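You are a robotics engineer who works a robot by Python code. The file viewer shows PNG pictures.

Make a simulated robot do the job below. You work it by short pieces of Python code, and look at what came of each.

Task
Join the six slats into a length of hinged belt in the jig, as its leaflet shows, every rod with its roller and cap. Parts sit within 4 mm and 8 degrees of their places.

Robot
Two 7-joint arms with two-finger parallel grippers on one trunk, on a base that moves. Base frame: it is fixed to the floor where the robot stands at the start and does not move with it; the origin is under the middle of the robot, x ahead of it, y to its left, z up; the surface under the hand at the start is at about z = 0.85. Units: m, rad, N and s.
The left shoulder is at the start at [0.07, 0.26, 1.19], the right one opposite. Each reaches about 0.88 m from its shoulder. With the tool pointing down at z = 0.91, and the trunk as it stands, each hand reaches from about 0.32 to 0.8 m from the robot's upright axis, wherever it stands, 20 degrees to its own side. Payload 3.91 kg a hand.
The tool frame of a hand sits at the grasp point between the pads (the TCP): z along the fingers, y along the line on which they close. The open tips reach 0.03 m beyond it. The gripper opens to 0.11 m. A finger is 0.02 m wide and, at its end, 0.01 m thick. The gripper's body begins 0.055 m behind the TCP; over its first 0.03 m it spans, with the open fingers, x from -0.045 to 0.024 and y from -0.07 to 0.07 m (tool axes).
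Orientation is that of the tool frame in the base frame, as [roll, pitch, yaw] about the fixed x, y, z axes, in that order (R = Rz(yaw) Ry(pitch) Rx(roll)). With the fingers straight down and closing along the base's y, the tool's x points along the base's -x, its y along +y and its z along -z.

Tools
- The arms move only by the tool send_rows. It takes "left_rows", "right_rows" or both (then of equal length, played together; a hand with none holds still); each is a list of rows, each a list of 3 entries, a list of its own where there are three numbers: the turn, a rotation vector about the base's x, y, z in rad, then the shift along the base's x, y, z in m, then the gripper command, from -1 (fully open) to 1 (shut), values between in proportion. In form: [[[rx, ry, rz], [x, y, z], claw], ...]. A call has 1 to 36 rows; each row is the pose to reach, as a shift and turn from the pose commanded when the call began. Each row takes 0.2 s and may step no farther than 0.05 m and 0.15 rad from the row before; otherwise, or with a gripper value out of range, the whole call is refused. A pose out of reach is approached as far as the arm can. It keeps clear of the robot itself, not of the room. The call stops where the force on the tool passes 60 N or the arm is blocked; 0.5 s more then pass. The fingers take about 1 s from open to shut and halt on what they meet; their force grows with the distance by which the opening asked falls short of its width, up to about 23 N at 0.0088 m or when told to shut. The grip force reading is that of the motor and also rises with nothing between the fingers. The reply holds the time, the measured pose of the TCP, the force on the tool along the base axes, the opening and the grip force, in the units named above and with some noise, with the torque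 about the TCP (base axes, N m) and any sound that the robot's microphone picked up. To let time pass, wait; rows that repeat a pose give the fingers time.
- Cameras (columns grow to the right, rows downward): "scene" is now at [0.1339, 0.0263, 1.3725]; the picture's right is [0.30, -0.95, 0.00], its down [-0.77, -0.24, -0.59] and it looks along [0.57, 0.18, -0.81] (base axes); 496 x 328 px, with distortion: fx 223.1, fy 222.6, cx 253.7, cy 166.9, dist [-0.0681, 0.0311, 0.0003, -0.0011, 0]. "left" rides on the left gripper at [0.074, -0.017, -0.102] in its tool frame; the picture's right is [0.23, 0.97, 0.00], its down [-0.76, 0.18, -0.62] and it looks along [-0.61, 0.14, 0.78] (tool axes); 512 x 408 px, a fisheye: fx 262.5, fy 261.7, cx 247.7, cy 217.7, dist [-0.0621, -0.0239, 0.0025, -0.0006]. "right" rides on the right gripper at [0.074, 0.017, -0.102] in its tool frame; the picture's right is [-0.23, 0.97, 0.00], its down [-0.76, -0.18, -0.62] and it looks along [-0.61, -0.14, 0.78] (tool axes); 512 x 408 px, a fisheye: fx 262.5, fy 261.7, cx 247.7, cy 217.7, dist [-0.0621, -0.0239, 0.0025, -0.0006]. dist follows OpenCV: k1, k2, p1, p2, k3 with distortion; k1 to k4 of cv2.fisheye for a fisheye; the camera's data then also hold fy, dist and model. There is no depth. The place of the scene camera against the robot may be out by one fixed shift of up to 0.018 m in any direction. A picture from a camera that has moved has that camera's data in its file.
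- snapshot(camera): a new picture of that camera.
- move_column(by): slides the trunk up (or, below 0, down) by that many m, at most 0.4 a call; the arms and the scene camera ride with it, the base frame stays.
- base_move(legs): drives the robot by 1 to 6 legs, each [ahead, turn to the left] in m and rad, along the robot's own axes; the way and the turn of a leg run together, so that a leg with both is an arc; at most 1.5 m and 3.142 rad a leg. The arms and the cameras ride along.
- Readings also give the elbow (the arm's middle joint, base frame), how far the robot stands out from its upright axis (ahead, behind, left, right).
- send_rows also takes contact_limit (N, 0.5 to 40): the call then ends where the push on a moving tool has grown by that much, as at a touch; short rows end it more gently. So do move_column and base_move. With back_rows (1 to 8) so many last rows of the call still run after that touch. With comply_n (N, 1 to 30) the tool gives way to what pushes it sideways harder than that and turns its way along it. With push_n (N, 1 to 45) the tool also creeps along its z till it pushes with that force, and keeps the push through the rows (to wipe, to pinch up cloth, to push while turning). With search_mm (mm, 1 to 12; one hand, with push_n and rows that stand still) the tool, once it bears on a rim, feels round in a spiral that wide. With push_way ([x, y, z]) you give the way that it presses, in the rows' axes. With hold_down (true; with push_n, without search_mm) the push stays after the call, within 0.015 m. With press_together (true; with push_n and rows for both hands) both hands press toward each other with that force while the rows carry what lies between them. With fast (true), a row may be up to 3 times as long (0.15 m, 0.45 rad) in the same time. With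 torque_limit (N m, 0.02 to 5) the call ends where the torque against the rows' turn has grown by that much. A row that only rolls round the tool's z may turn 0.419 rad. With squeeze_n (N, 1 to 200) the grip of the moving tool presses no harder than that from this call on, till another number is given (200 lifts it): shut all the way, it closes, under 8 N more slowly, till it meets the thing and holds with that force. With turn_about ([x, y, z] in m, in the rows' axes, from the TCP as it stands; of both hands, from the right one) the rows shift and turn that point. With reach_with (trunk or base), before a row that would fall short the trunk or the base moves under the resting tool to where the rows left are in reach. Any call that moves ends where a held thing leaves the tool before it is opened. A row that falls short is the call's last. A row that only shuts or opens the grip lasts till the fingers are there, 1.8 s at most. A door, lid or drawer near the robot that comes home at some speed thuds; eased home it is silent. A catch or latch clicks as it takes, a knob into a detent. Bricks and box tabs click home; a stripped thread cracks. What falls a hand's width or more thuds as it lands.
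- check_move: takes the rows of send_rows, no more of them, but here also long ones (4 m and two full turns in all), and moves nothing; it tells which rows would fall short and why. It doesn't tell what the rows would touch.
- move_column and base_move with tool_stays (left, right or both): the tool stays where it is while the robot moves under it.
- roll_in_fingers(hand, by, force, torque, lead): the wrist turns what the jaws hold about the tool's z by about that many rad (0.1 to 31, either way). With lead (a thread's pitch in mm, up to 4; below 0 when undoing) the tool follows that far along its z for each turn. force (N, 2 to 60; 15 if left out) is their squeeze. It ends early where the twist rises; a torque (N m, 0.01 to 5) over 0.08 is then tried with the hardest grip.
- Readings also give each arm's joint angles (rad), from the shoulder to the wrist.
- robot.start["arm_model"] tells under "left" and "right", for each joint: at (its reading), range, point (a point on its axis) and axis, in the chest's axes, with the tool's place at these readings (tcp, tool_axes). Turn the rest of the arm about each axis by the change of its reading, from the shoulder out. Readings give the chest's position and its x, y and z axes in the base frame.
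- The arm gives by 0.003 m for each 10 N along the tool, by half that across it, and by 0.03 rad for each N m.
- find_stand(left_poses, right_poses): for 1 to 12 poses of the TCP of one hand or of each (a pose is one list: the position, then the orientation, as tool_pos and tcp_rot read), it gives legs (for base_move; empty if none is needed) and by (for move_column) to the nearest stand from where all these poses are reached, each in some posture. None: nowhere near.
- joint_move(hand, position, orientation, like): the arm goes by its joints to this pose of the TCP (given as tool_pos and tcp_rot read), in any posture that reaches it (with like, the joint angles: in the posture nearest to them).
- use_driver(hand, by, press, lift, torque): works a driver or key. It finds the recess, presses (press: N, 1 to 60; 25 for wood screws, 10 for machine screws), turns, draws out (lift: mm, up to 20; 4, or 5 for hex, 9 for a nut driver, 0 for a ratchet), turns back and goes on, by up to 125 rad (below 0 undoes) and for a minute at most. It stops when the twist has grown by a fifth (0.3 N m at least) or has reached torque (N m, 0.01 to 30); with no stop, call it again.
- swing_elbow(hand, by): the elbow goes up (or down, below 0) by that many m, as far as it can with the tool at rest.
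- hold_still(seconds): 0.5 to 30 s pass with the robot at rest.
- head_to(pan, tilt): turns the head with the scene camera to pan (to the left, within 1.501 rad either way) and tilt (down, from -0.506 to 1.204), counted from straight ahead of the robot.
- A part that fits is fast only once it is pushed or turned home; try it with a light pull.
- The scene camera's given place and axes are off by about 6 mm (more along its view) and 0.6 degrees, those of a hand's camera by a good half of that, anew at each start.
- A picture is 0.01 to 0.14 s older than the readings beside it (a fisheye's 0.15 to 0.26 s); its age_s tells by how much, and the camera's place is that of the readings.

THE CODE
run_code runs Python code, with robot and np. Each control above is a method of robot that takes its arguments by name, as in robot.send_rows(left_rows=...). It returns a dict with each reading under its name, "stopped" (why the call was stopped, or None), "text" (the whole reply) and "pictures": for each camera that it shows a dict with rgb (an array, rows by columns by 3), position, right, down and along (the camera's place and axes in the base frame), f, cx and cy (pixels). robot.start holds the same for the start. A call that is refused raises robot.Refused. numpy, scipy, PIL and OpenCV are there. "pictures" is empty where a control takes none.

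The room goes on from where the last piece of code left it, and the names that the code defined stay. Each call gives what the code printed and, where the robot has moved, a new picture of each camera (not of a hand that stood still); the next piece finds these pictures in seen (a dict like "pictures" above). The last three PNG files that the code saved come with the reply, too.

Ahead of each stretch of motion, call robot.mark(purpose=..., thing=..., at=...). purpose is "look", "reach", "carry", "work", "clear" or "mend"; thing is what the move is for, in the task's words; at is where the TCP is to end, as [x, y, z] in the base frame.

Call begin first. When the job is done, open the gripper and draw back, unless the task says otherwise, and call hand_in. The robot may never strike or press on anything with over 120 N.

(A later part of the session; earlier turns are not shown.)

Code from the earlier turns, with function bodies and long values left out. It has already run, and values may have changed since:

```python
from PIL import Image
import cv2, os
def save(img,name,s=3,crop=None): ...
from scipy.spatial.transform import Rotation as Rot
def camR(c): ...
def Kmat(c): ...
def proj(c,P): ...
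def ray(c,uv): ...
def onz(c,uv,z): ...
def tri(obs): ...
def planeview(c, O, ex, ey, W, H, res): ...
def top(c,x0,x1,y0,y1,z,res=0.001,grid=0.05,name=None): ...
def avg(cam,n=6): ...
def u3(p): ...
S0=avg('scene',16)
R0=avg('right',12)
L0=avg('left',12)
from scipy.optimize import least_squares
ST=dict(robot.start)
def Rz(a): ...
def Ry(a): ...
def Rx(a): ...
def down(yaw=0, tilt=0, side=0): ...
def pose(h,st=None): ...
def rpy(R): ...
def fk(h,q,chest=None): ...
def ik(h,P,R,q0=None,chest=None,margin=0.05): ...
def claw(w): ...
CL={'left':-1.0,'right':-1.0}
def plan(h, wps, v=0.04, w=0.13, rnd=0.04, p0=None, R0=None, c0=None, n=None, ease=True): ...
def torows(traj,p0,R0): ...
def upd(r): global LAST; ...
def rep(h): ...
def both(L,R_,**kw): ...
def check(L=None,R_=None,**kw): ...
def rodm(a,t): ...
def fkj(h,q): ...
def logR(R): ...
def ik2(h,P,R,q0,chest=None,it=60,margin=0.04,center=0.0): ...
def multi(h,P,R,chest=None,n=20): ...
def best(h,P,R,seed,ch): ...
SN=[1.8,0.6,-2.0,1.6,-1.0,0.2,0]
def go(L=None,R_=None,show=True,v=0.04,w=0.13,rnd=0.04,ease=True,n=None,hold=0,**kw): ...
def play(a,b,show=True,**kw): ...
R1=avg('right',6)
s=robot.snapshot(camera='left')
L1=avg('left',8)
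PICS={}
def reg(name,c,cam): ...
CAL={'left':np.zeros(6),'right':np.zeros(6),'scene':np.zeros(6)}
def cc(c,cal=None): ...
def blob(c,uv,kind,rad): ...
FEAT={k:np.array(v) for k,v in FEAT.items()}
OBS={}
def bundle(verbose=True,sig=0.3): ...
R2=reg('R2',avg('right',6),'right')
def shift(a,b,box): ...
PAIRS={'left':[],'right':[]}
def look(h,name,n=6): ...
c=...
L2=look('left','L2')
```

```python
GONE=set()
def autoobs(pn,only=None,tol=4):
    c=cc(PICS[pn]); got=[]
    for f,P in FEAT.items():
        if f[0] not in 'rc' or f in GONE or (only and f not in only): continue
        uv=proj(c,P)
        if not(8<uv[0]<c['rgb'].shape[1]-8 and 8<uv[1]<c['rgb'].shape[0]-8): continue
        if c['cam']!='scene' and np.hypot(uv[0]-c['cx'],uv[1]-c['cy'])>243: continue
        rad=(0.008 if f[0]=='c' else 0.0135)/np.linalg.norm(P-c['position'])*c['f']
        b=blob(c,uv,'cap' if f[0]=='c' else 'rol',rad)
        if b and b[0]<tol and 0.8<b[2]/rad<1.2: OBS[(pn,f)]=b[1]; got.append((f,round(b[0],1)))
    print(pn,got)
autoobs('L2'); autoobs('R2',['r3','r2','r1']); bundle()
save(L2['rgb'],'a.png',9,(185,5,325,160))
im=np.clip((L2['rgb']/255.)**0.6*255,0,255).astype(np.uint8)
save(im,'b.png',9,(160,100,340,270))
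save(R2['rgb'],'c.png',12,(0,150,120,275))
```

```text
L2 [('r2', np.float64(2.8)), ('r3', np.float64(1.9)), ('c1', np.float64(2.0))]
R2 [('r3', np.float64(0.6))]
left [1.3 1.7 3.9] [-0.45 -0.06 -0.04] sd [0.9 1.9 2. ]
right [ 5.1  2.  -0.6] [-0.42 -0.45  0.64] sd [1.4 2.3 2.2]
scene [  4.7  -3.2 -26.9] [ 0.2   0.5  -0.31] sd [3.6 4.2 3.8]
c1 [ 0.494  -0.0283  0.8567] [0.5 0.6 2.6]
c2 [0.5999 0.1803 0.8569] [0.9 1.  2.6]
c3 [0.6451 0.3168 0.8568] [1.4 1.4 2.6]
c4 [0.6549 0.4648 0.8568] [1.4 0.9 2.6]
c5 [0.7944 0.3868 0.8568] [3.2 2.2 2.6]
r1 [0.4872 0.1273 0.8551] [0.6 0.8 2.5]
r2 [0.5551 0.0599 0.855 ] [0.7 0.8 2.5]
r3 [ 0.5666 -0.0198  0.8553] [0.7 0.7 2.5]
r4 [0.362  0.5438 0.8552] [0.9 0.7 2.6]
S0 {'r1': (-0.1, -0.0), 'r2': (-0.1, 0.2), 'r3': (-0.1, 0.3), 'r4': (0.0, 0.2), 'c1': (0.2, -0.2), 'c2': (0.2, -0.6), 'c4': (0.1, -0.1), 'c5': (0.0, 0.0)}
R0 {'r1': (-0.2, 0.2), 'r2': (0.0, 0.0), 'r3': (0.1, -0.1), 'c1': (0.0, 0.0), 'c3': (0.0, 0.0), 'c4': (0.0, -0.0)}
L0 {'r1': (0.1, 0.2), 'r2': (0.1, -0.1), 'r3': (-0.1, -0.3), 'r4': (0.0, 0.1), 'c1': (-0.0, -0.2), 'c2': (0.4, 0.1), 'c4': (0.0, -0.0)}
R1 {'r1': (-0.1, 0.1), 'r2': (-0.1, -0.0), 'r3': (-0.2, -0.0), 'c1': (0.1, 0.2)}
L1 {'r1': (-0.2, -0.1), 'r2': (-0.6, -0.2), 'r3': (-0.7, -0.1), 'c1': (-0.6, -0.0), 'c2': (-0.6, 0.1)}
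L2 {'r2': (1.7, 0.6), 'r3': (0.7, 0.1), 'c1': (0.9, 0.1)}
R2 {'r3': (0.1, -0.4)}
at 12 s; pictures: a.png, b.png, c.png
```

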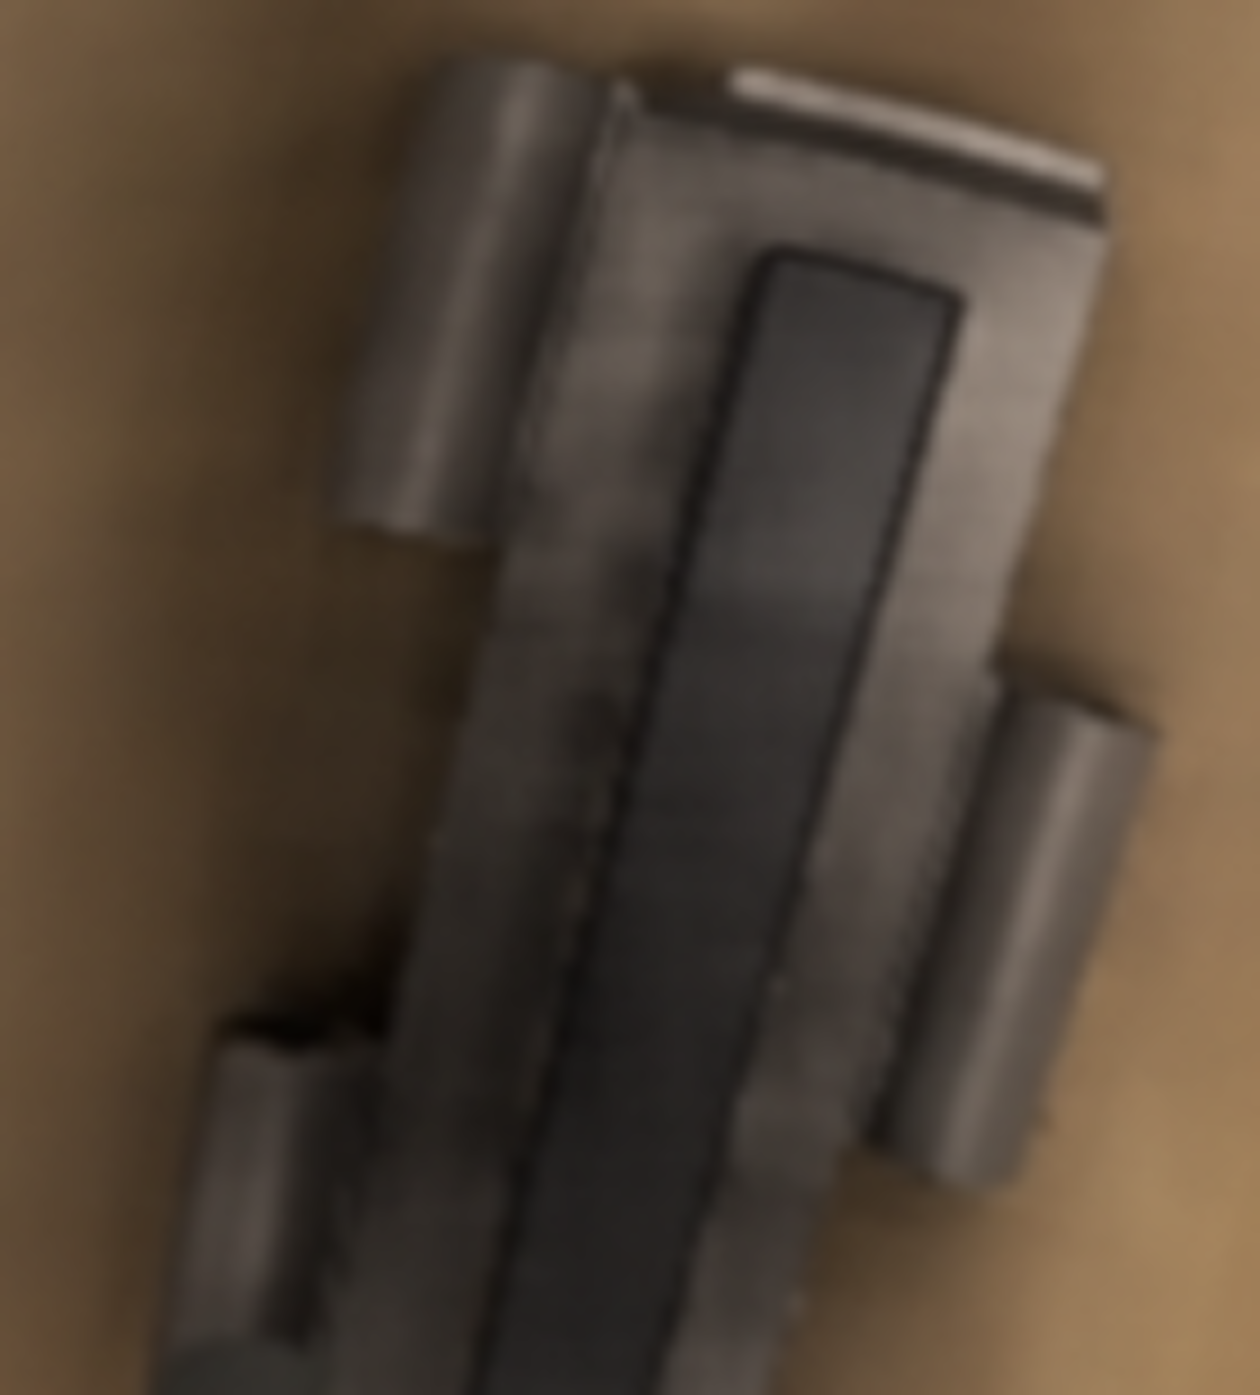

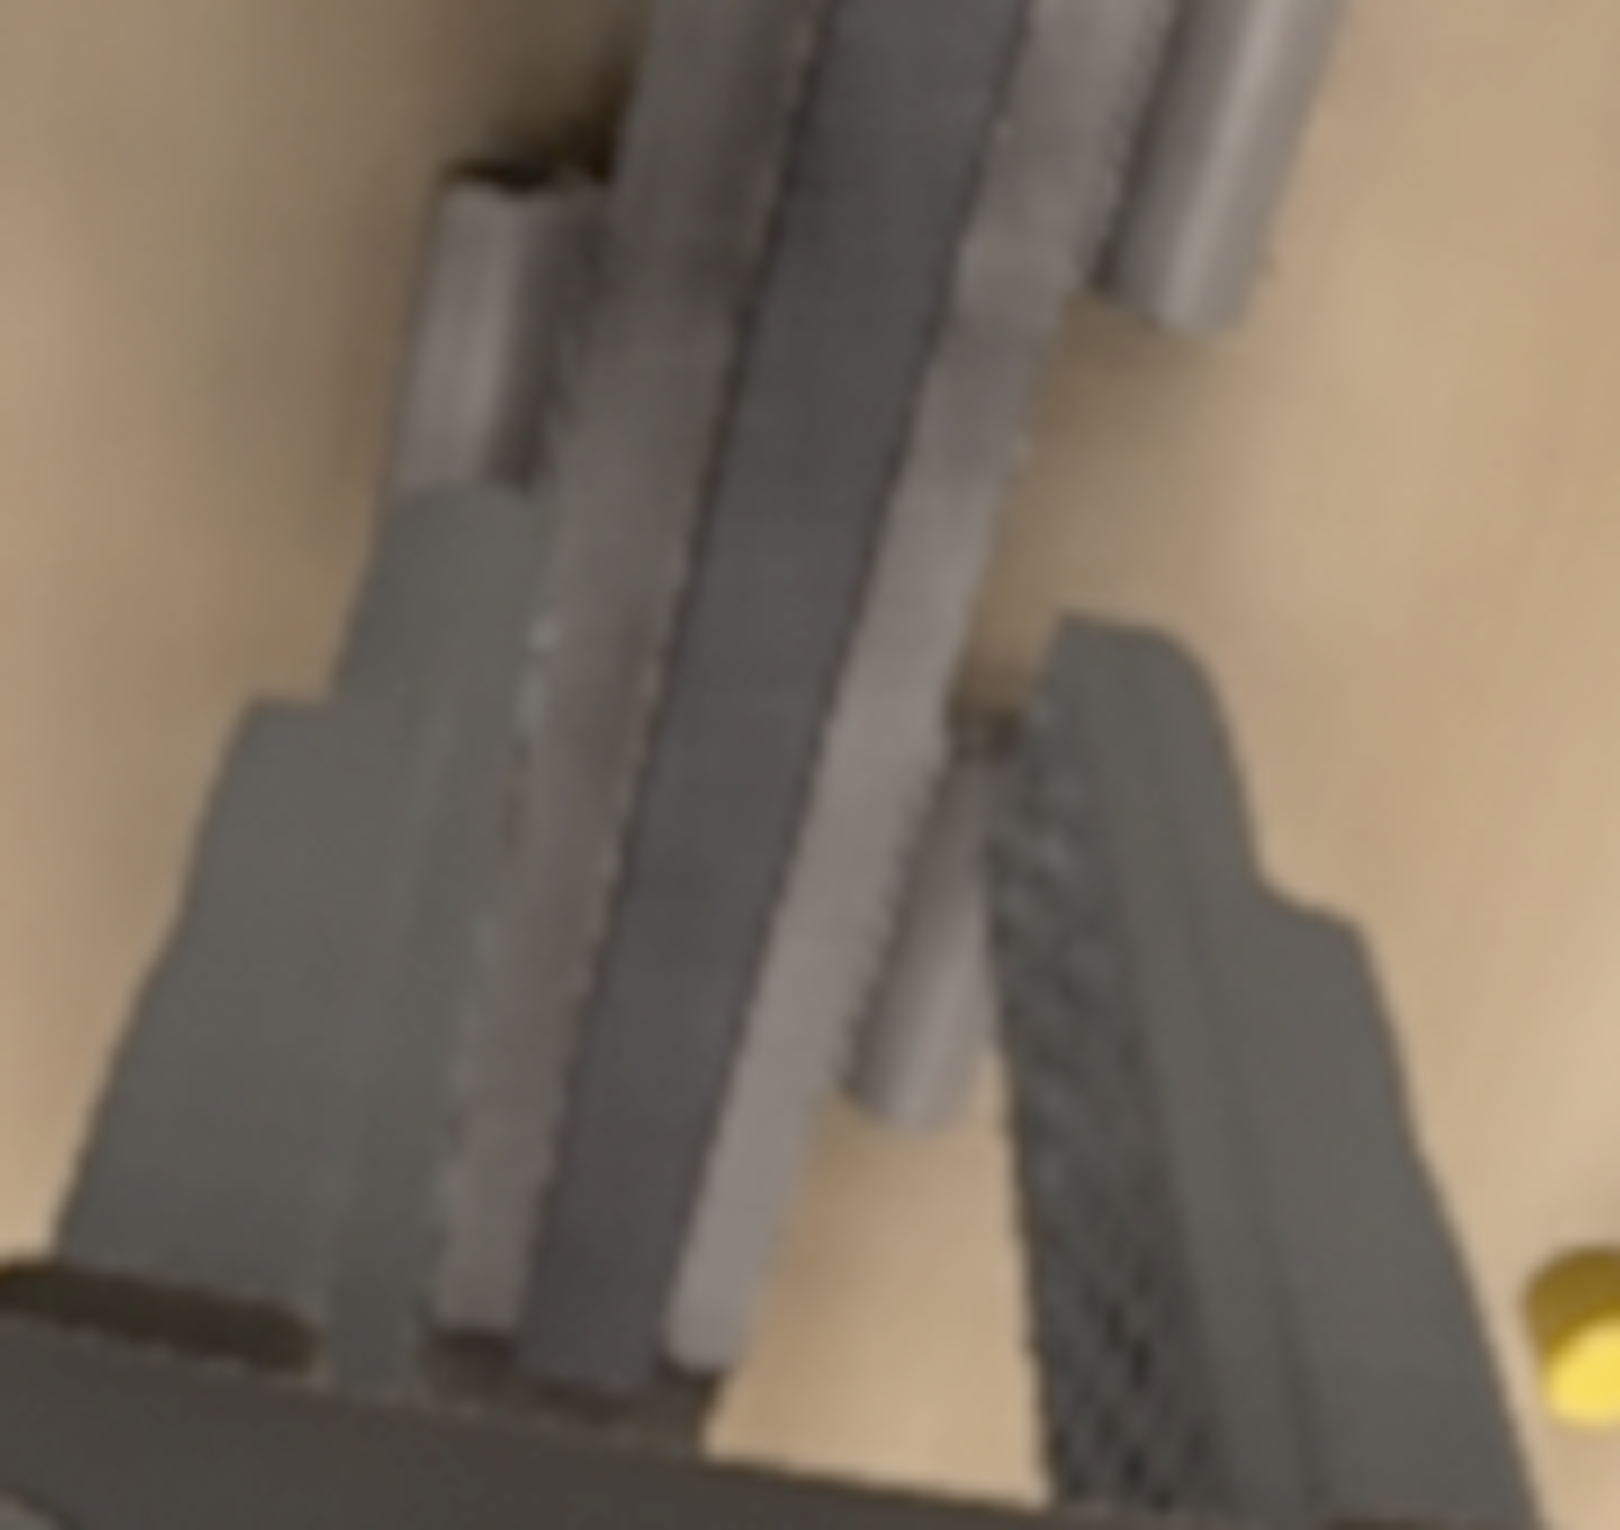

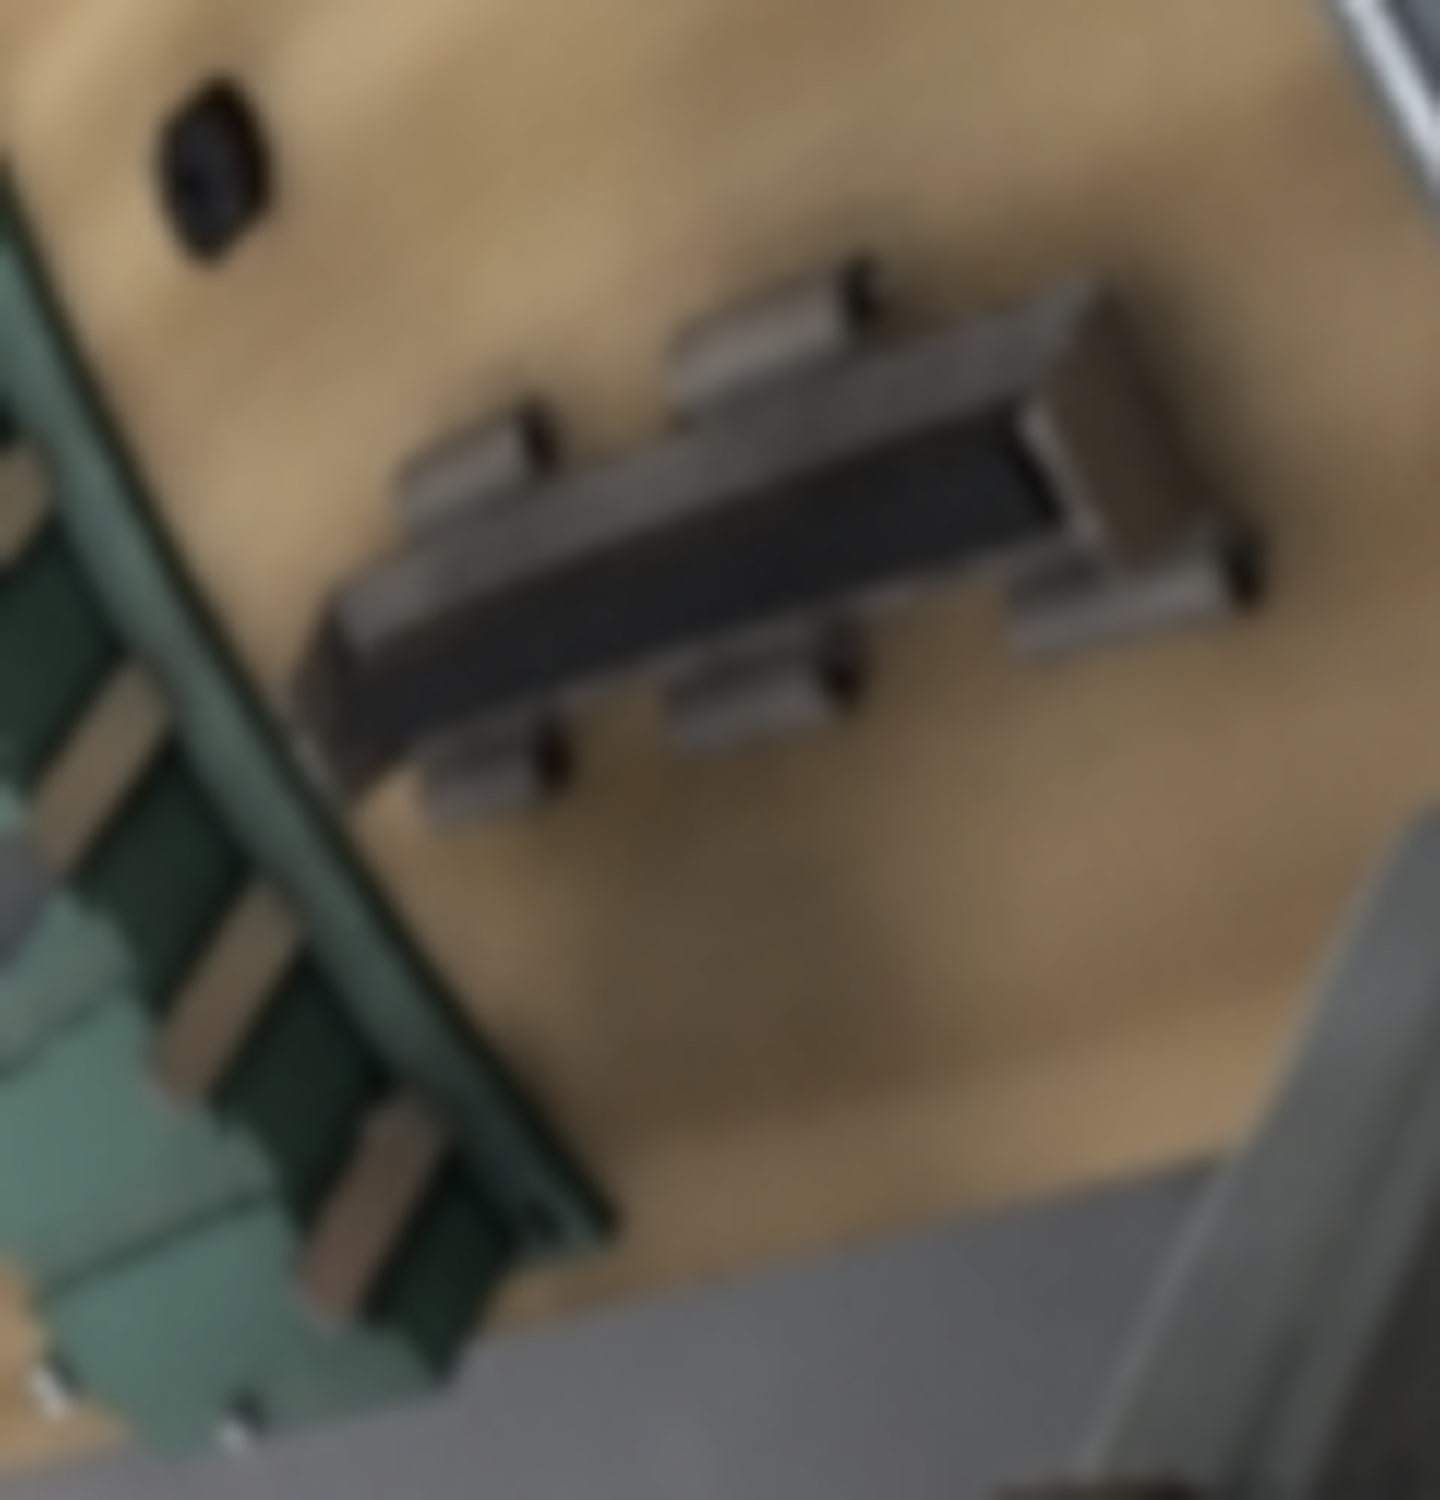

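```python
def mount(h):
    t=np.mean([p for p,_ in PAIRS[h]],0); R=Rot.from_matrix(np.array([r for _,r in PAIRS[h]])).mean().as_matrix(); return t,R
def toolof(c):
    t,Rm=mount(c['cam']); R=camR(PICS[c['name']])@Rm.T; return PICS[c['name']]['position']-R@t,R
def intool(c):
    # calibrated camera expressed in the tool frame
    p,R=toolof(c); o=cc(PICS[c['name']]); o['position']=R.T@(o['position']-p)
    for k in('right','down','along'): o[k]=R.T@o[k]
    return o
def onplane(c,uv,P0,n):
    r=ray(c,uv); t=((np.array(P0)-c['position'])@np.array(n))/(r@np.array(n)); return c['position']+r*t[...,None] if np.ndim(t) else c['position']+r*t
t2=intool(L2); t1=intool(L1)
a=[160+1065/9-.5,100+615/9-.5]; b=u3((1025,553)); l=u3((459,433))
print('cam in tool',t2['position'])
print(onplane(t2,a,[0,0,0.03],[0,0,1]),onplane(t1,b,[0,0,0.03],[0,0,1]),onplane(t1,l,[0,0,0.03],[0,0,1]))
print('far corners',onplane(t1,u3((988,623)),[0,0,0.03],[0,0,1]),onplane(t1,u3((453,520)),[0,0,0.03],[0,0,1]))
def toolview(c,z,x0,x1,y0,y1,res=0.0002,grid=0.01,name=None,gam=1):
    t=intool(c); t['rgb']=np.clip((t['rgb']/255.)**gam*255,0,255).astype(np.uint8)
    im=planeview(t,[x1,y0,z],[0,1,0],[-1,0,0],y1-y0,x1-x0,res).copy()
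    for x in np.arange(np.ceil(x0/grid)*grid,x1,grid):
        v=int(round((x1-x)/res-.5)); cv2.putText(im,'%d'%round(x*1000),(2,v+4),0,0.4,(255,255,0),1)
        for y in np.arange(np.ceil(y0/grid)*grid,y1,grid):
            cv2.drawMarker(im,(int(round((y-y0)/res-.5)),v),(0,255,255),cv2.MARKER_CROSS,7,1)
    for y in np.arange(np.ceil(y0/grid)*grid,y1,grid): cv2.putText(im,'%d'%round(y*1000),(int((y-y0)/res)-8,12),0,0.4,(255,255,0),1)
    if name: Image.fromarray(im).save(name)
    return im
toolview(L2,0.926-0.872,-0.1,0.11,-0.05,0.05,name='a.png',gam=0.6)
toolview(L1,0.03,-0.04,0.03,-0.08,0.08,res=0.00012,name='b.png',gam=0.6)
print(toolof(L2)[0],pose('left')[0])
```

```text
cam in tool [ 0.0715 -0.0166 -0.0991]
[0.0083 0.0151 0.03  ] [0.0081 0.056  0.03  ] [ 0.0089 -0.0565  0.03  ]
far corners [-0.0104  0.0553  0.03  ] [-0.0104 -0.0568  0.03  ]
[0.3905 0.0553 0.926 ] [0.3905 0.0554 0.9263]
at 12 s; pictures: a.png, b.png
```

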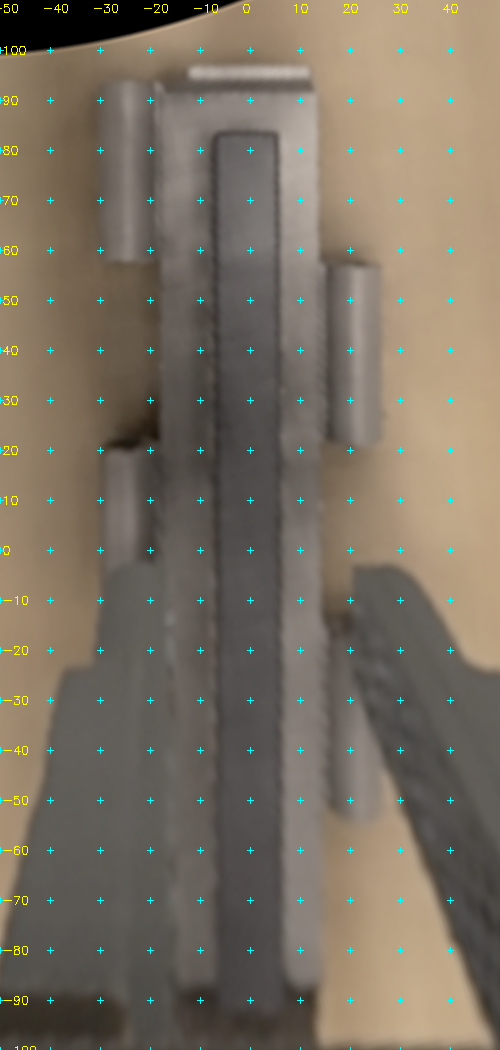

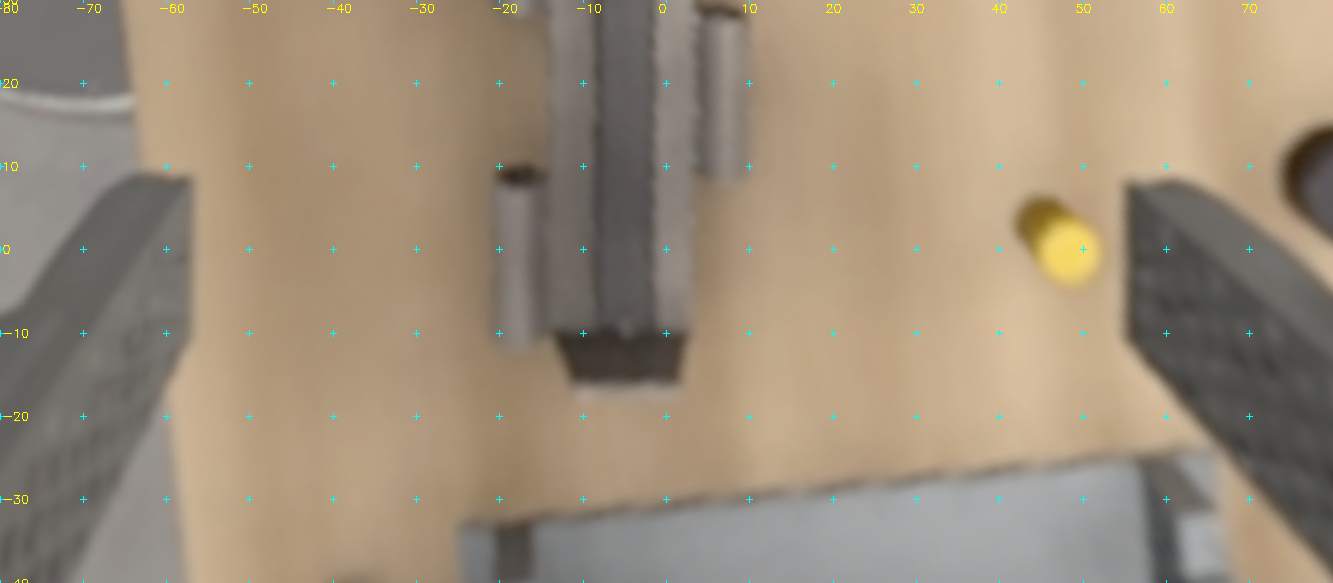

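```python
L3=look('left','L3')
print(L3['position'],L2['position'],L3['along'],L2['along'],L3['age_s'])
for box in ((200,5,320,130),(370,65,420,120)):
    uv=np.array([(box[0]+box[2])/2,(box[1]+box[3])/2]); P=onz(L2,uv,0.86)
    print(shift(L2,L3,box),proj(L3,P)-uv)
print(seen['left']['position'],seen['left']['along'])
```

```text
[0.3753 0.1305 1.0274] [0.3753 0.1305 1.0274] [ 0.1122 -0.6102 -0.7843] [ 0.1122 -0.6102 -0.7843] 0.218
[ 0.0059 -0.0011] [-0.  0.]
[ 0.0029 -0.0038] [-0.  0.]
[0.3753 0.1305 1.0274] [ 0.1122 -0.6102 -0.7843]
at 12 s; pictures: none, as the robot has not moved
```

```python
r=robot.hold_still(seconds=0.6); upd(r); rep('left')
L3=look('left','L3')
print(L3['position'],L2['position'],L3['along'],L2['along'],L3['age_s'],PAIRS['left'][-1][0])
for box in ((200,5,320,130),(370,65,420,120)):
    uv=np.array([(box[0]+box[2])/2,(box[1]+box[3])/2]); P=onz(L2,uv,0.86)
    print(shift(L2,L3,box),proj(L3,P)-uv)
R3=look('right','R3'); print(R3['position'],R2['position'],R1['position'],shift(R2,R3,(80,10,290,120)),proj(R3,onz(R2,[185,65],0.87))-[185,65])
```

```text
left p [0.3904 0.0556 0.9262] rpy [179.7  -0.3  87.1] F [0.0, -0.7, -1.0] T [0.03, -0.01, -0.01] w 0.0296 gf 0.2
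[0.3752 0.1306 1.0274] [0.3753 0.1305 1.0274] [ 0.1122 -0.6102 -0.7842] [ 0.1122 -0.6102 -0.7843] 0.22 [ 0.0746 -0.0185 -0.1009]
[ 0.1091 -0.4435] [0.1087 0.1585]
[0.668  0.1325] [0.0521 0.1388]
[ 0.4956 -0.2865  1.1321] [ 0.4956 -0.2867  1.1319] [ 0.4948 -0.2855  1.1321] [-0.0318 -0.0403] [ 0.2383 -0.0242]
at 12 s; pictures: scene
```

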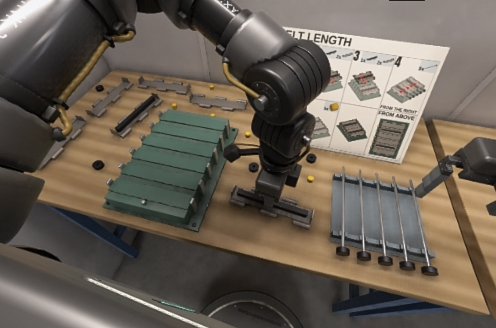

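```python
for k in [k for k in OBS if k[0]=='L2']: del OBS[k]
autoobs('L3',tol=5); autoobs('R3',['r3'])
def grip(h,c,n=1,**kw):
    r=robot.send_rows(**{h+'_rows':[[[0,0,0],[0,0,0],c]]*n},**kw); upd(r); CL[h]=c
    print('t',r['clock'],'stopped',r['stopped']); rep(h); return r
go(L=[([0.3900,0.053,0.8935],down(-92.7),claw(0.024))],v=0.015,contact_limit=4)
if not LAST['stopped']: grip('left',1.0)
```

```text
L3 [('r1', np.float64(3.0)), ('r2', np.float64(1.1)), ('r3', np.float64(0.6)), ('c1', np.float64(0.9))]
R3 [('r3', np.float64(0.7))]
t 14.2 rows 4 stopped: None
left joints allow a turn about the tool's z of: [4.887, -1.047]
left p [0.3904 0.0523 0.8926] rpy [-179.7    0.2   87.6] F [0.5, 0.3, -0.4] T [-0.02, 0.0, -0.03] w 0.0236 gf 0.1
   err mm [ 0.4 -0.7 -0.9] deg [-0.21  0.33  0.3 ] q [ 1.82  0.06 -2.01  2.09 -1.08  0.02  1.93] chest z 1.1903
t 14.8 stopped None
left p [0.3908 0.0522 0.8926] rpy [-179.7    0.2   87.6] F [0.4, 0.0, 1.8] T [-0.04, -0.01, -0.03] w 0.0136 gf 22.9
at 15 s; pictures: scene, left
```

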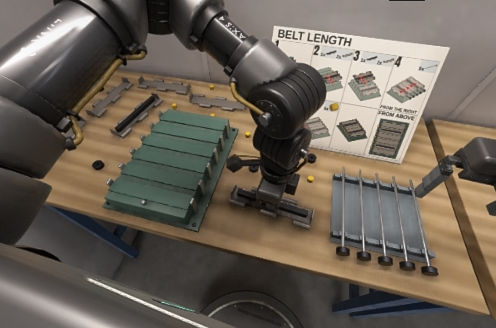

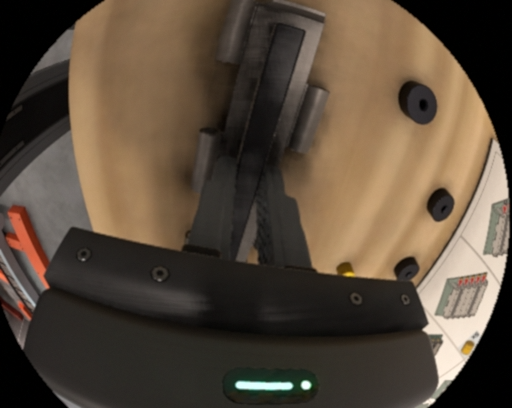

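```python
L4=look('left','L4'); autoobs('L4',['r1','r2'],tol=5)
FING={'left':[('L1',u3((1025,553)),1,1),('L1',u3((459,433)),1,-1),('L1',u3((988,623)),-1,1),('L1',u3((453,520)),-1,-1)],
      'right':[('R1',u3((1003,438)),1,1),('R1',u3((455,557)),1,-1),('R1',u3((1011,525)),-1,1),('R1',u3((487,625)),-1,-1)]}
PERT={}
LAGGY={'L1':2.0,'R1':2.0}
def cc(c,cal=None,pert=None):
    d=CAL[c['cam']] if cal is None else cal[c['cam']]
    R=camR(c); o=dict(c)
    o['position']=c['position']+(R@d[:3] if c['cam']!='scene' else d[:3]); R2=R@Rot.from_rotvec(d[3:]).as_matrix()
    e=(PERT if pert is None else pert).get(c['name'])
    if e is not None: o['position']=o['position']+e[:3]; R2=Rot.from_rotvec(e[3:]).as_matrix()@R2
    o['right'],o['down'],o['along']=R2.T; return o
def intool(c,cal=None):
    p,R=toolof(c); o=cc(PICS[c['name']],cal,{}); o['position']=R.T@(o['position']-p)
    for k in('right','down','along'): o[k]=R.T@o[k]
    return o
FG=np.array([0.0095,0.03])
def bundle(verbose=True,sig=0.3):
    global FG
    names=sorted({f for _,f in OBS}); cams=['left','right','scene']
    byp={}
    for (pn,f),uv in OBS.items(): byp.setdefault(pn,[]).append((names.index(f),uv))
    pns=list(byp); nf=len(names)
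    x0=np.r_[np.concatenate([CAL[k] for k in cams]),np.concatenate([FEAT[f] for f in names]),np.concatenate([PERT.get(p,np.zeros(6)) for p in pns]),FG]
    pri=np.r_[[.003]*3,[.005]*3,[.003]*3,[.005]*3,[.015]*3,[.01]*3]
    def res(x):
        cal={k:x[6*i:6*i+6] for i,k in enumerate(cams)}; X=x[18:18+3*nf].reshape(-1,3); E=x[18+3*nf:-2].reshape(-1,6); pe=dict(zip(pns,E)); out=[]
        for pn,l in byp.items():
            out.append(((proj(cc(PICS[pn],cal,pe),X[[i for i,_ in l]])-np.array([u for _,u in l]))/sig).ravel())
            out.append(pe[pn]/np.r_[[.0003]*3,[.0007]*3]/LAGGY.get(pn,1))
        out.append(x[:18]/pri)
        for h,l in FING.items():
            t=intool(PICS[l[0][0]],cal)
            out.append(((proj(t,np.array([[sx*x[-2],sy*0.055,x[-1]] for _,_,sx,sy in l]))-np.array([u for _,u,_,_ in l]))/0.7).ravel())
        out.append([(x[-1]-0.03)/0.002])
        for pre in ('r','c','gl','gr'):
            z=np.array([X[i,2] for i,f in enumerate(names) if f[:-1]==pre])
            if len(z): out.append((z-z.mean())/0.0003)
        return np.concatenate(out)
    s=least_squares(res,x0,loss='soft_l1',f_scale=1.5,x_scale=0.001,max_nfev=25)
    for i,k in enumerate(cams): CAL[k]=s.x[6*i:6*i+6]
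    for i,f in enumerate(names): FEAT[f]=s.x[18+3*i:21+3*i]
    PERT.update(dict(zip(pns,s.x[18+3*nf:-2].reshape(-1,6)))); FG=s.x[-2:]
    sd=np.sqrt(np.diag(np.linalg.inv(s.jac.T@s.jac)))
    for i,k in enumerate(cams): print(k,(CAL[k][:3]*1000).round(1),np.degrees(CAL[k][3:]).round(2),'sd',(sd[6*i:6*i+3]*1000).round(1))
    print('finger',FG)
    if verbose:
        for i,f in enumerate(names): print(f,FEAT[f],(sd[18+3*i:21+3*i]*1000).round(1))
    for pn,l in byp.items(): print(pn,'pert',(PERT[pn][:3]*1000).round(1),'max res %.1f'%max(np.abs(proj(cc(PICS[pn]),FEAT[names[i]])-u).max() for i,u in l),end='; ')
    print()
bundle()
gr=[((576,603),None,(254,131)),((601,544),(1069,82),(244,210)),((625,495),(1092,175),(242,290)),((646,448),(1113,268),(243,368)),((665,409),(1127,361),(250,444))]
for s_,r_,l_ in gr: print(tri([(cc(c),u3(p)) for c,p in ((S0,s_),(R0,r_),(L0,l_)) if p]))
for s_,l_ in zip([(327,543),(364,493),(395,448),(428,406),(456,371),(482,338)],[(631,91),(613,187),(601,286),(590,381),(583,470),(577,551)]): print(tri([(cc(S0),u3(s_)),(cc(L0),u3(l_))]))
print('pin',tri([(cc(S0),u3((431,605))),(cc(L0),u3((429,55)))]))
a=top(cc(L0),0.26,0.62,0.17,0.48,0.893,res=0.0005,grid=0.02); b=top(cc(S0),0.26,0.62,0.17,0.48,0.893,res=0.0005,grid=0.02)
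Image.fromarray(np.hstack([a,b])).save('a.png')
```

```text
L4 [('r1', np.float64(3.2)), ('r2', np.float64(1.0))]
left [2.2 2.4 5.5] [-0.02 -0.12 -0.13] sd [0.4 1.1 1.4]
right [2.8 0.  0.9] [-0.37 -0.11  0.39] sd [0.4 1.2 1.4]
scene [  6.6  -6.4 -28.3] [ 0.05  0.15 -0.4 ] sd [3.4 3.7 3.3]
finger [0.0092 0.0286]
c1 [ 0.4931 -0.0279  0.856 ] [0.4 0.5 1.8]
c2 [0.5977 0.18   0.8561] [0.8 0.7 1.8]
c3 [0.6415 0.3167 0.8561] [1.2 1.1 1.8]
c4 [0.651  0.4647 0.8561] [1.2 0.8 1.8]
c5 [0.7902 0.3869 0.8561] [3.1 2.1 1.8]
r1 [0.4851 0.1265 0.8543] [0.4 0.4 1.8]
r2 [0.5532 0.0599 0.8545] [0.5 0.4 1.8]
r3 [ 0.5651 -0.0191  0.8546] [0.5 0.5 1.8]
r4 [0.3599 0.5435 0.8545] [0.9 0.7 1.8]
S0 pert [ 0. -0. -0.] max res 0.7; R0 pert [ 0.1  0.  -0. ] max res 0.2; L0 pert [-0.1  0.  -0.1] max res 0.2; R1 pert [-0.2  0.1  0.3] max res 0.2; L1 pert [-1.3 -0.7 -0.4] max res 0.4; R2 pert [0. 0. 0.] max res 0.1; L3 pert [ 0.  -0.   0.1] max res 0.2; R3 pert [ 0.1 -0.1 -0.1] max res 0.1; L4 pert [0.1 0.2 0. ] max res 0.1; 
(array([0.3175, 0.2154, 0.909 ]), [array([-0.3,  0.3]), array([-0.3,  0.4])])
(array([0.3674, 0.2192, 0.9114]), [array([-0.5,  0.6]), array([0.3, 0.8]), array([-0.5,  0.3])])
(array([0.4176, 0.2219, 0.9091]), [array([-0.4,  0.7]), array([0.4, 0.9]), array([-0.5,  0.2])])
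(array([0.4665, 0.2251, 0.911 ]), [array([-0.6,  1. ]), array([0.4, 1.2]), array([-0.7,  0.6])])
(array([0.5164, 0.2285, 0.9098]), [array([-0.7,  0.7]), array([-0.1,  0.9]), array([-0.5,  0.5])])
(array([0.3031, 0.427 , 0.9095]), [array([-0.6,  0.4]), array([-0.7,  0.9])])
(array([0.3539, 0.4297, 0.9098]), [array([-0.4,  0.4]), array([-0.5,  0.8])])
(array([0.404 , 0.434 , 0.9105]), [array([-0.2,  0.2]), array([-0.2,  0.4])])
(array([0.4554, 0.4364, 0.9099]), [array([-0.4,  0.6]), array([-0.6,  1.1])])
(array([0.506 , 0.4399, 0.9078]), [array([-0.3,  0.4]), array([-0.4,  0.8])])
(array([0.5568, 0.4427, 0.907 ]), [array([-0.2,  0.4]), array([-0.3,  0.7])])
pin (array([0.2839, 0.3193, 0.905 ]), [array([-0.4,  0.4]), array([-0.4,  0.6])])
at 15 s; pictures: a.png
```

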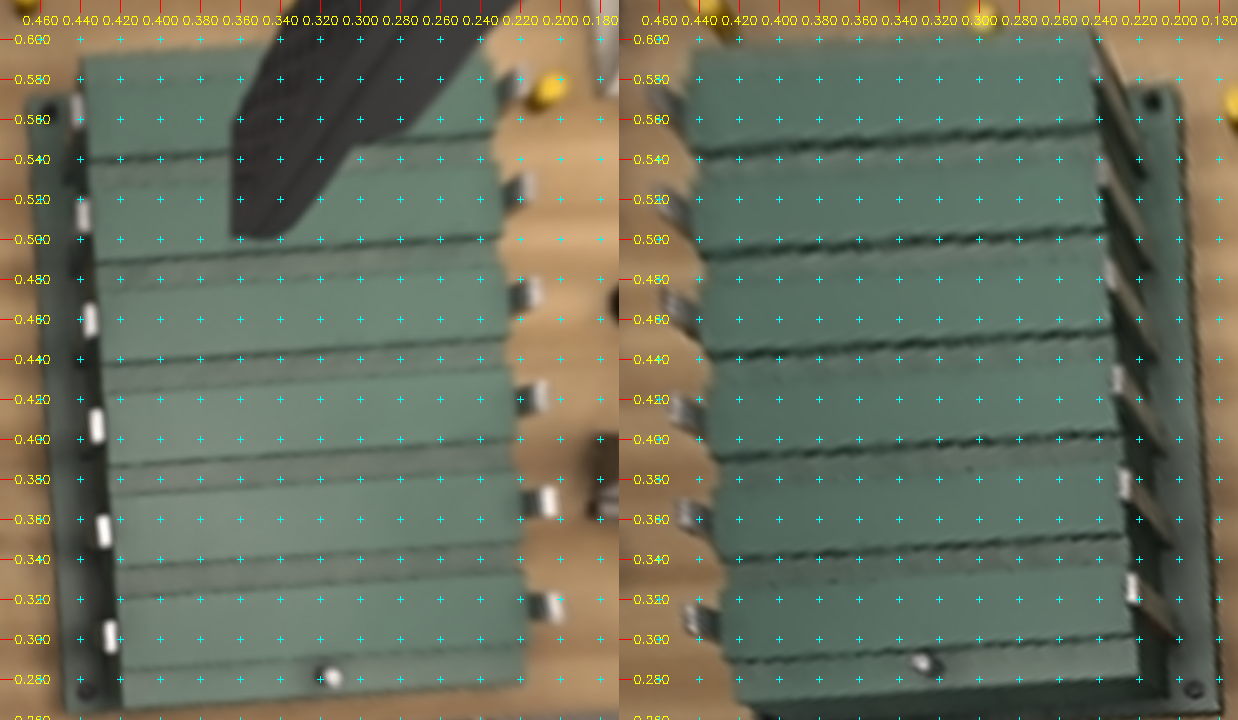

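```python
JY=3.7; JC=np.array([0.3104,0.3212,0.900])
def J(u,v=0,w=0): return JC+Rz(JY)@np.array([u,v,w])
wl=[([0.3905,0.055,0.96],down(-96)),([0.385,0.19,0.985],down(-180)),(J(0.05,0,0.07),down(-270+JY))]
check(L=wl)
for z in (1.19,1.25,1.3):
    print(z,best('left',J(0.05,0,0.07),down(93.7),SN,[0,0,z]),best('left',J(0.0,0.02,0.06),down(93.7),SN,[0,0,z]))
```

```text
27 rows: every row is in reach
1.19 (np.float64(0.0), np.float64(-0.040000000000000036), array([ 2.1504,  0.8847, -2.189 ,  2.4733, -1.2014,  0.1062, -1.5809]), array([0.2965, 0.5367, 1.3171])) (np.float64(0.046), np.float64(-0.040000000000000036), array([ 2.3131,  0.8855, -2.5256,  2.4733, -1.011 ,  0.1099, -1.6996]), array([0.2735, 0.5416, 1.3428]))
1.25 (np.float64(0.0), np.float64(-0.085921121799442), array([ 1.915 ,  0.8925, -2.1457,  2.4273, -1.2108, -0.0812, -1.619 ]), array([0.318 , 0.5383, 1.3213])) (np.float64(0.028), np.float64(-0.040000000000000036), array([ 2.085 ,  0.8773, -2.5256,  2.4733, -0.9662, -0.1453, -1.6989]), array([0.3048, 0.5395, 1.3539]))
1.3 (np.float64(0.0), np.float64(-0.15792753211088328), array([ 1.772 ,  0.8752, -2.1815,  2.3553, -1.1492, -0.219 , -1.6838]), array([0.33  , 0.5342, 1.3351])) (np.float64(0.003), np.float64(-0.040000000000000036), array([ 1.9051,  0.8549, -2.5256,  2.4733, -0.9284, -0.363 , -1.6897]), array([0.3254, 0.5337, 1.3622]))
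at 15 s; pictures: scene
```

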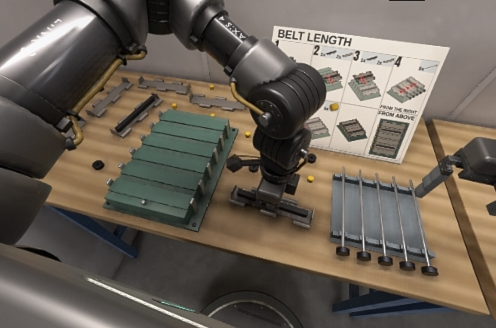

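```python
def column(by,**kw):
    r=robot.move_column(by=by,**kw); upd(r); print('t',r['clock'],'column stopped',r['stopped'],'chest',ST['chest position']); return r
robot.mark(purpose='carry',thing='cleat slat to the second bed of the jig',at=J(0.05,0,0.039).tolist())
column(0.09); rep('left')
go(L=[([0.38,0.19,0.985],down(-180)),(J(0.05,0,0.066),down(-270+JY))],w=0.145,hold=3)
L5=look('left','L5'); S5=look('scene','S5')
save(np.clip((L5['rgb']/255.)**0.7*255,0,255).astype(np.uint8),'a.png',3,(0,0,512,300))
```

```text
t 16.5 column stopped None chest [0.0013, -0.0008, 1.2787]
left p [0.3921 0.0541 0.9843] rpy [-179.6    0.2   87.6] F [0.2, -0.5, -3.8] T [-0.02, 0.01, 0.05] w 0.0136 gf 22.8
t 21.7 rows 26 stopped: None
left joints allow a turn about the tool's z of: [1.222, -4.538]
left p [0.3586 0.3246 0.9652] rpy [179.9  -0.2 -86.3] F [0.0, -1.0, -4.7] T [0.01, 0.03, -0.01] w 0.0136 gf 22.8
   err mm [-1.7  0.2 -0.8] deg [-0.23  0.08  0.01] q [ 1.82  0.87 -2.2   2.38 -1.14 -0.19 -1.66] chest z 1.2836
at 22 s; pictures: scene, right, left, a.png
```

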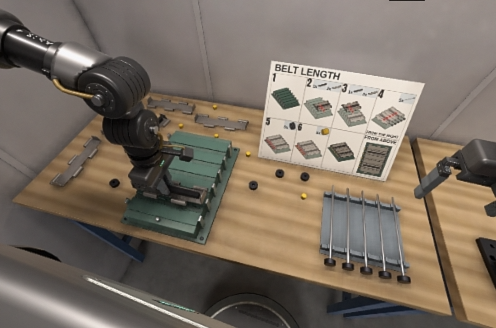

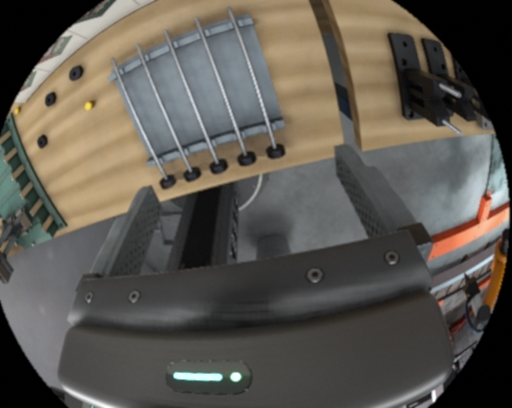

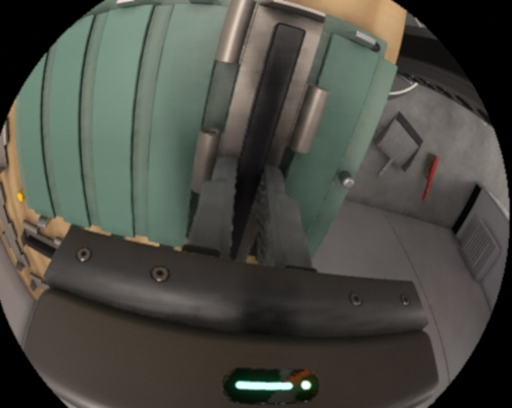

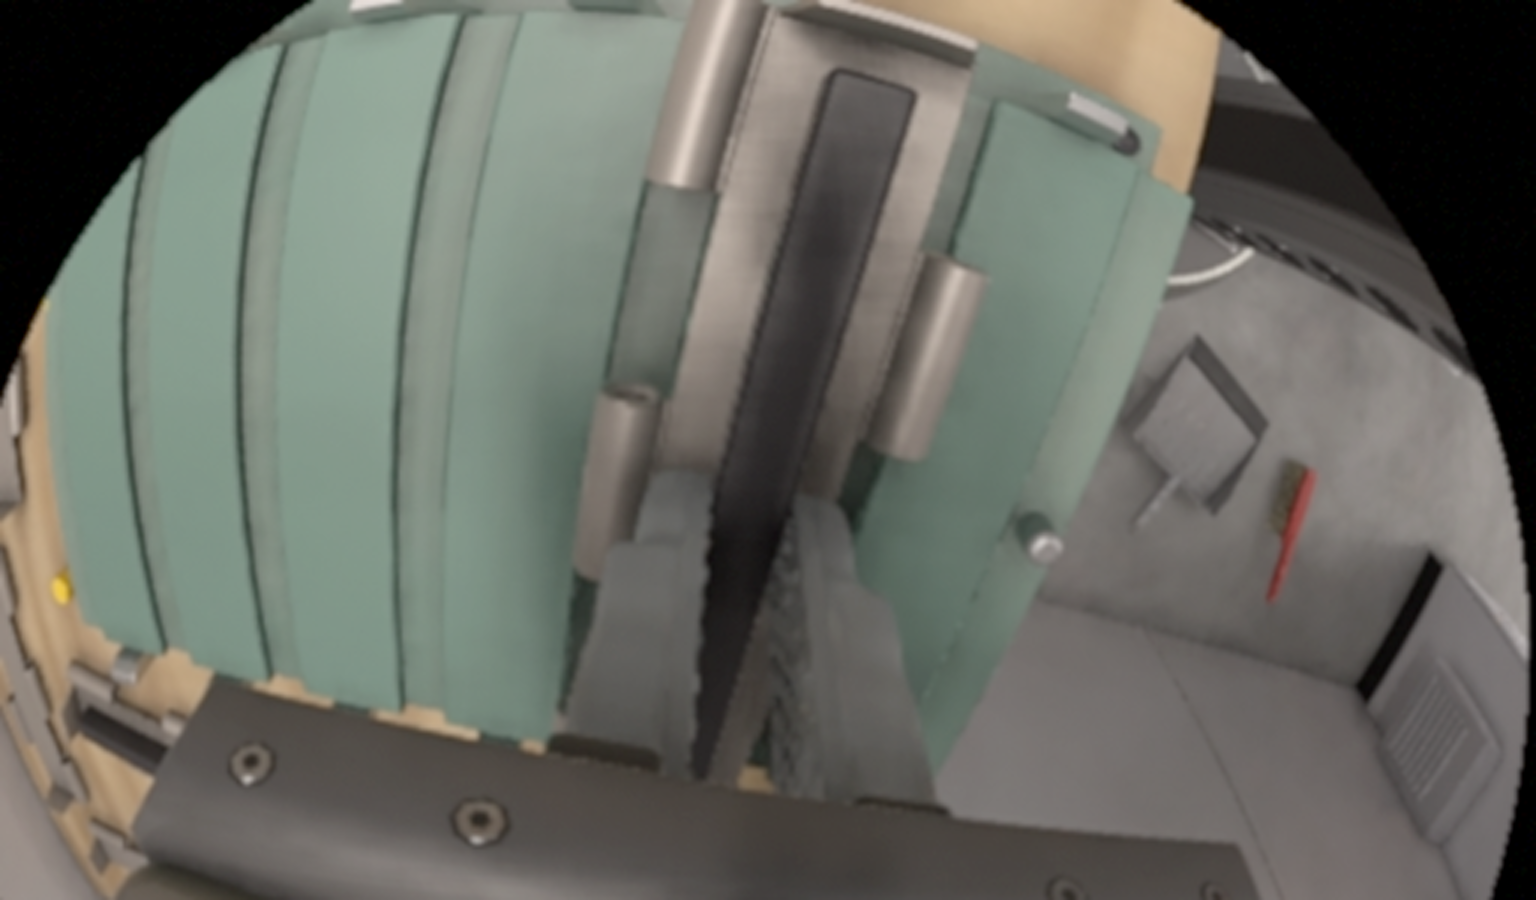

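```python
def frameview(c,O,Rm,w,u0,u1,v0,v1,res=0.0002,grid=0.01,gam=0.7,lines=None,name=None):
    # view from above of frame (O,Rm): u up, v to the left
    c=dict(c); c['rgb']=np.clip((c['rgb']/255.)**gam*255,0,255).astype(np.uint8)
    im=planeview(c,O+Rm@np.array([u1,v1,w]),-Rm[:,1],-Rm[:,0],v1-v0,u1-u0,res).copy()
    def px(u,v): return (int(round((v1-v)/res-.5)),int(round((u1-u)/res-.5)))
    if grid:
        for u in np.arange(np.ceil(u0/grid)*grid,u1,grid):
            cv2.putText(im,'%d'%round(u*1000),(2,px(u,0)[1]+4),0,0.4,(255,255,0),1)
            for v in np.arange(np.ceil(v0/grid)*grid,v1,grid): cv2.drawMarker(im,px(u,v),(0,255,255),cv2.MARKER_CROSS,5,1)
        for v in np.arange(np.ceil(v0/grid)*grid,v1,grid): cv2.putText(im,'%d'%round(v*1000),(px(0,v)[0]-8,12),0,0.4,(255,255,0),1)
    for l in lines or []:
        P=np.array(l,float); n=Rm[:,2]; t=((O+n*w-c['position'])@n)/((P-c['position'])@n); Q=(c['position']+(P-c['position'])*t[:,None]-O)@Rm
        pts=np.array([[(v1-q[1])/res-.5,(u1-q[0])/res-.5] for q in Q])
        cv2.polylines(im,[np.round(pts*16).astype(np.int32)],False,(255,0,0),1,cv2.LINE_AA,4)
    if name: Image.fromarray(im).save(name)
    return im
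def jv(c,w,u0,u1,v0,v1,**kw): return frameview(cc(c),JC,Rz(JY),w,u0,u1,v0,v1,**kw)
jv(L5,0,-0.045,0.245,-0.115,0.115,res=0.00022,name='a.png')
toolview(L5,0.038,-0.03,0.11,-0.045,0.045,res=0.00015,name='b.png',gam=0.7)
p,R=toolof(L5); print(Rz(JY).T@(p-JC))
```

```text
[0.0459 0.0015 0.0656]
at 22 s; pictures: a.png, b.png
```

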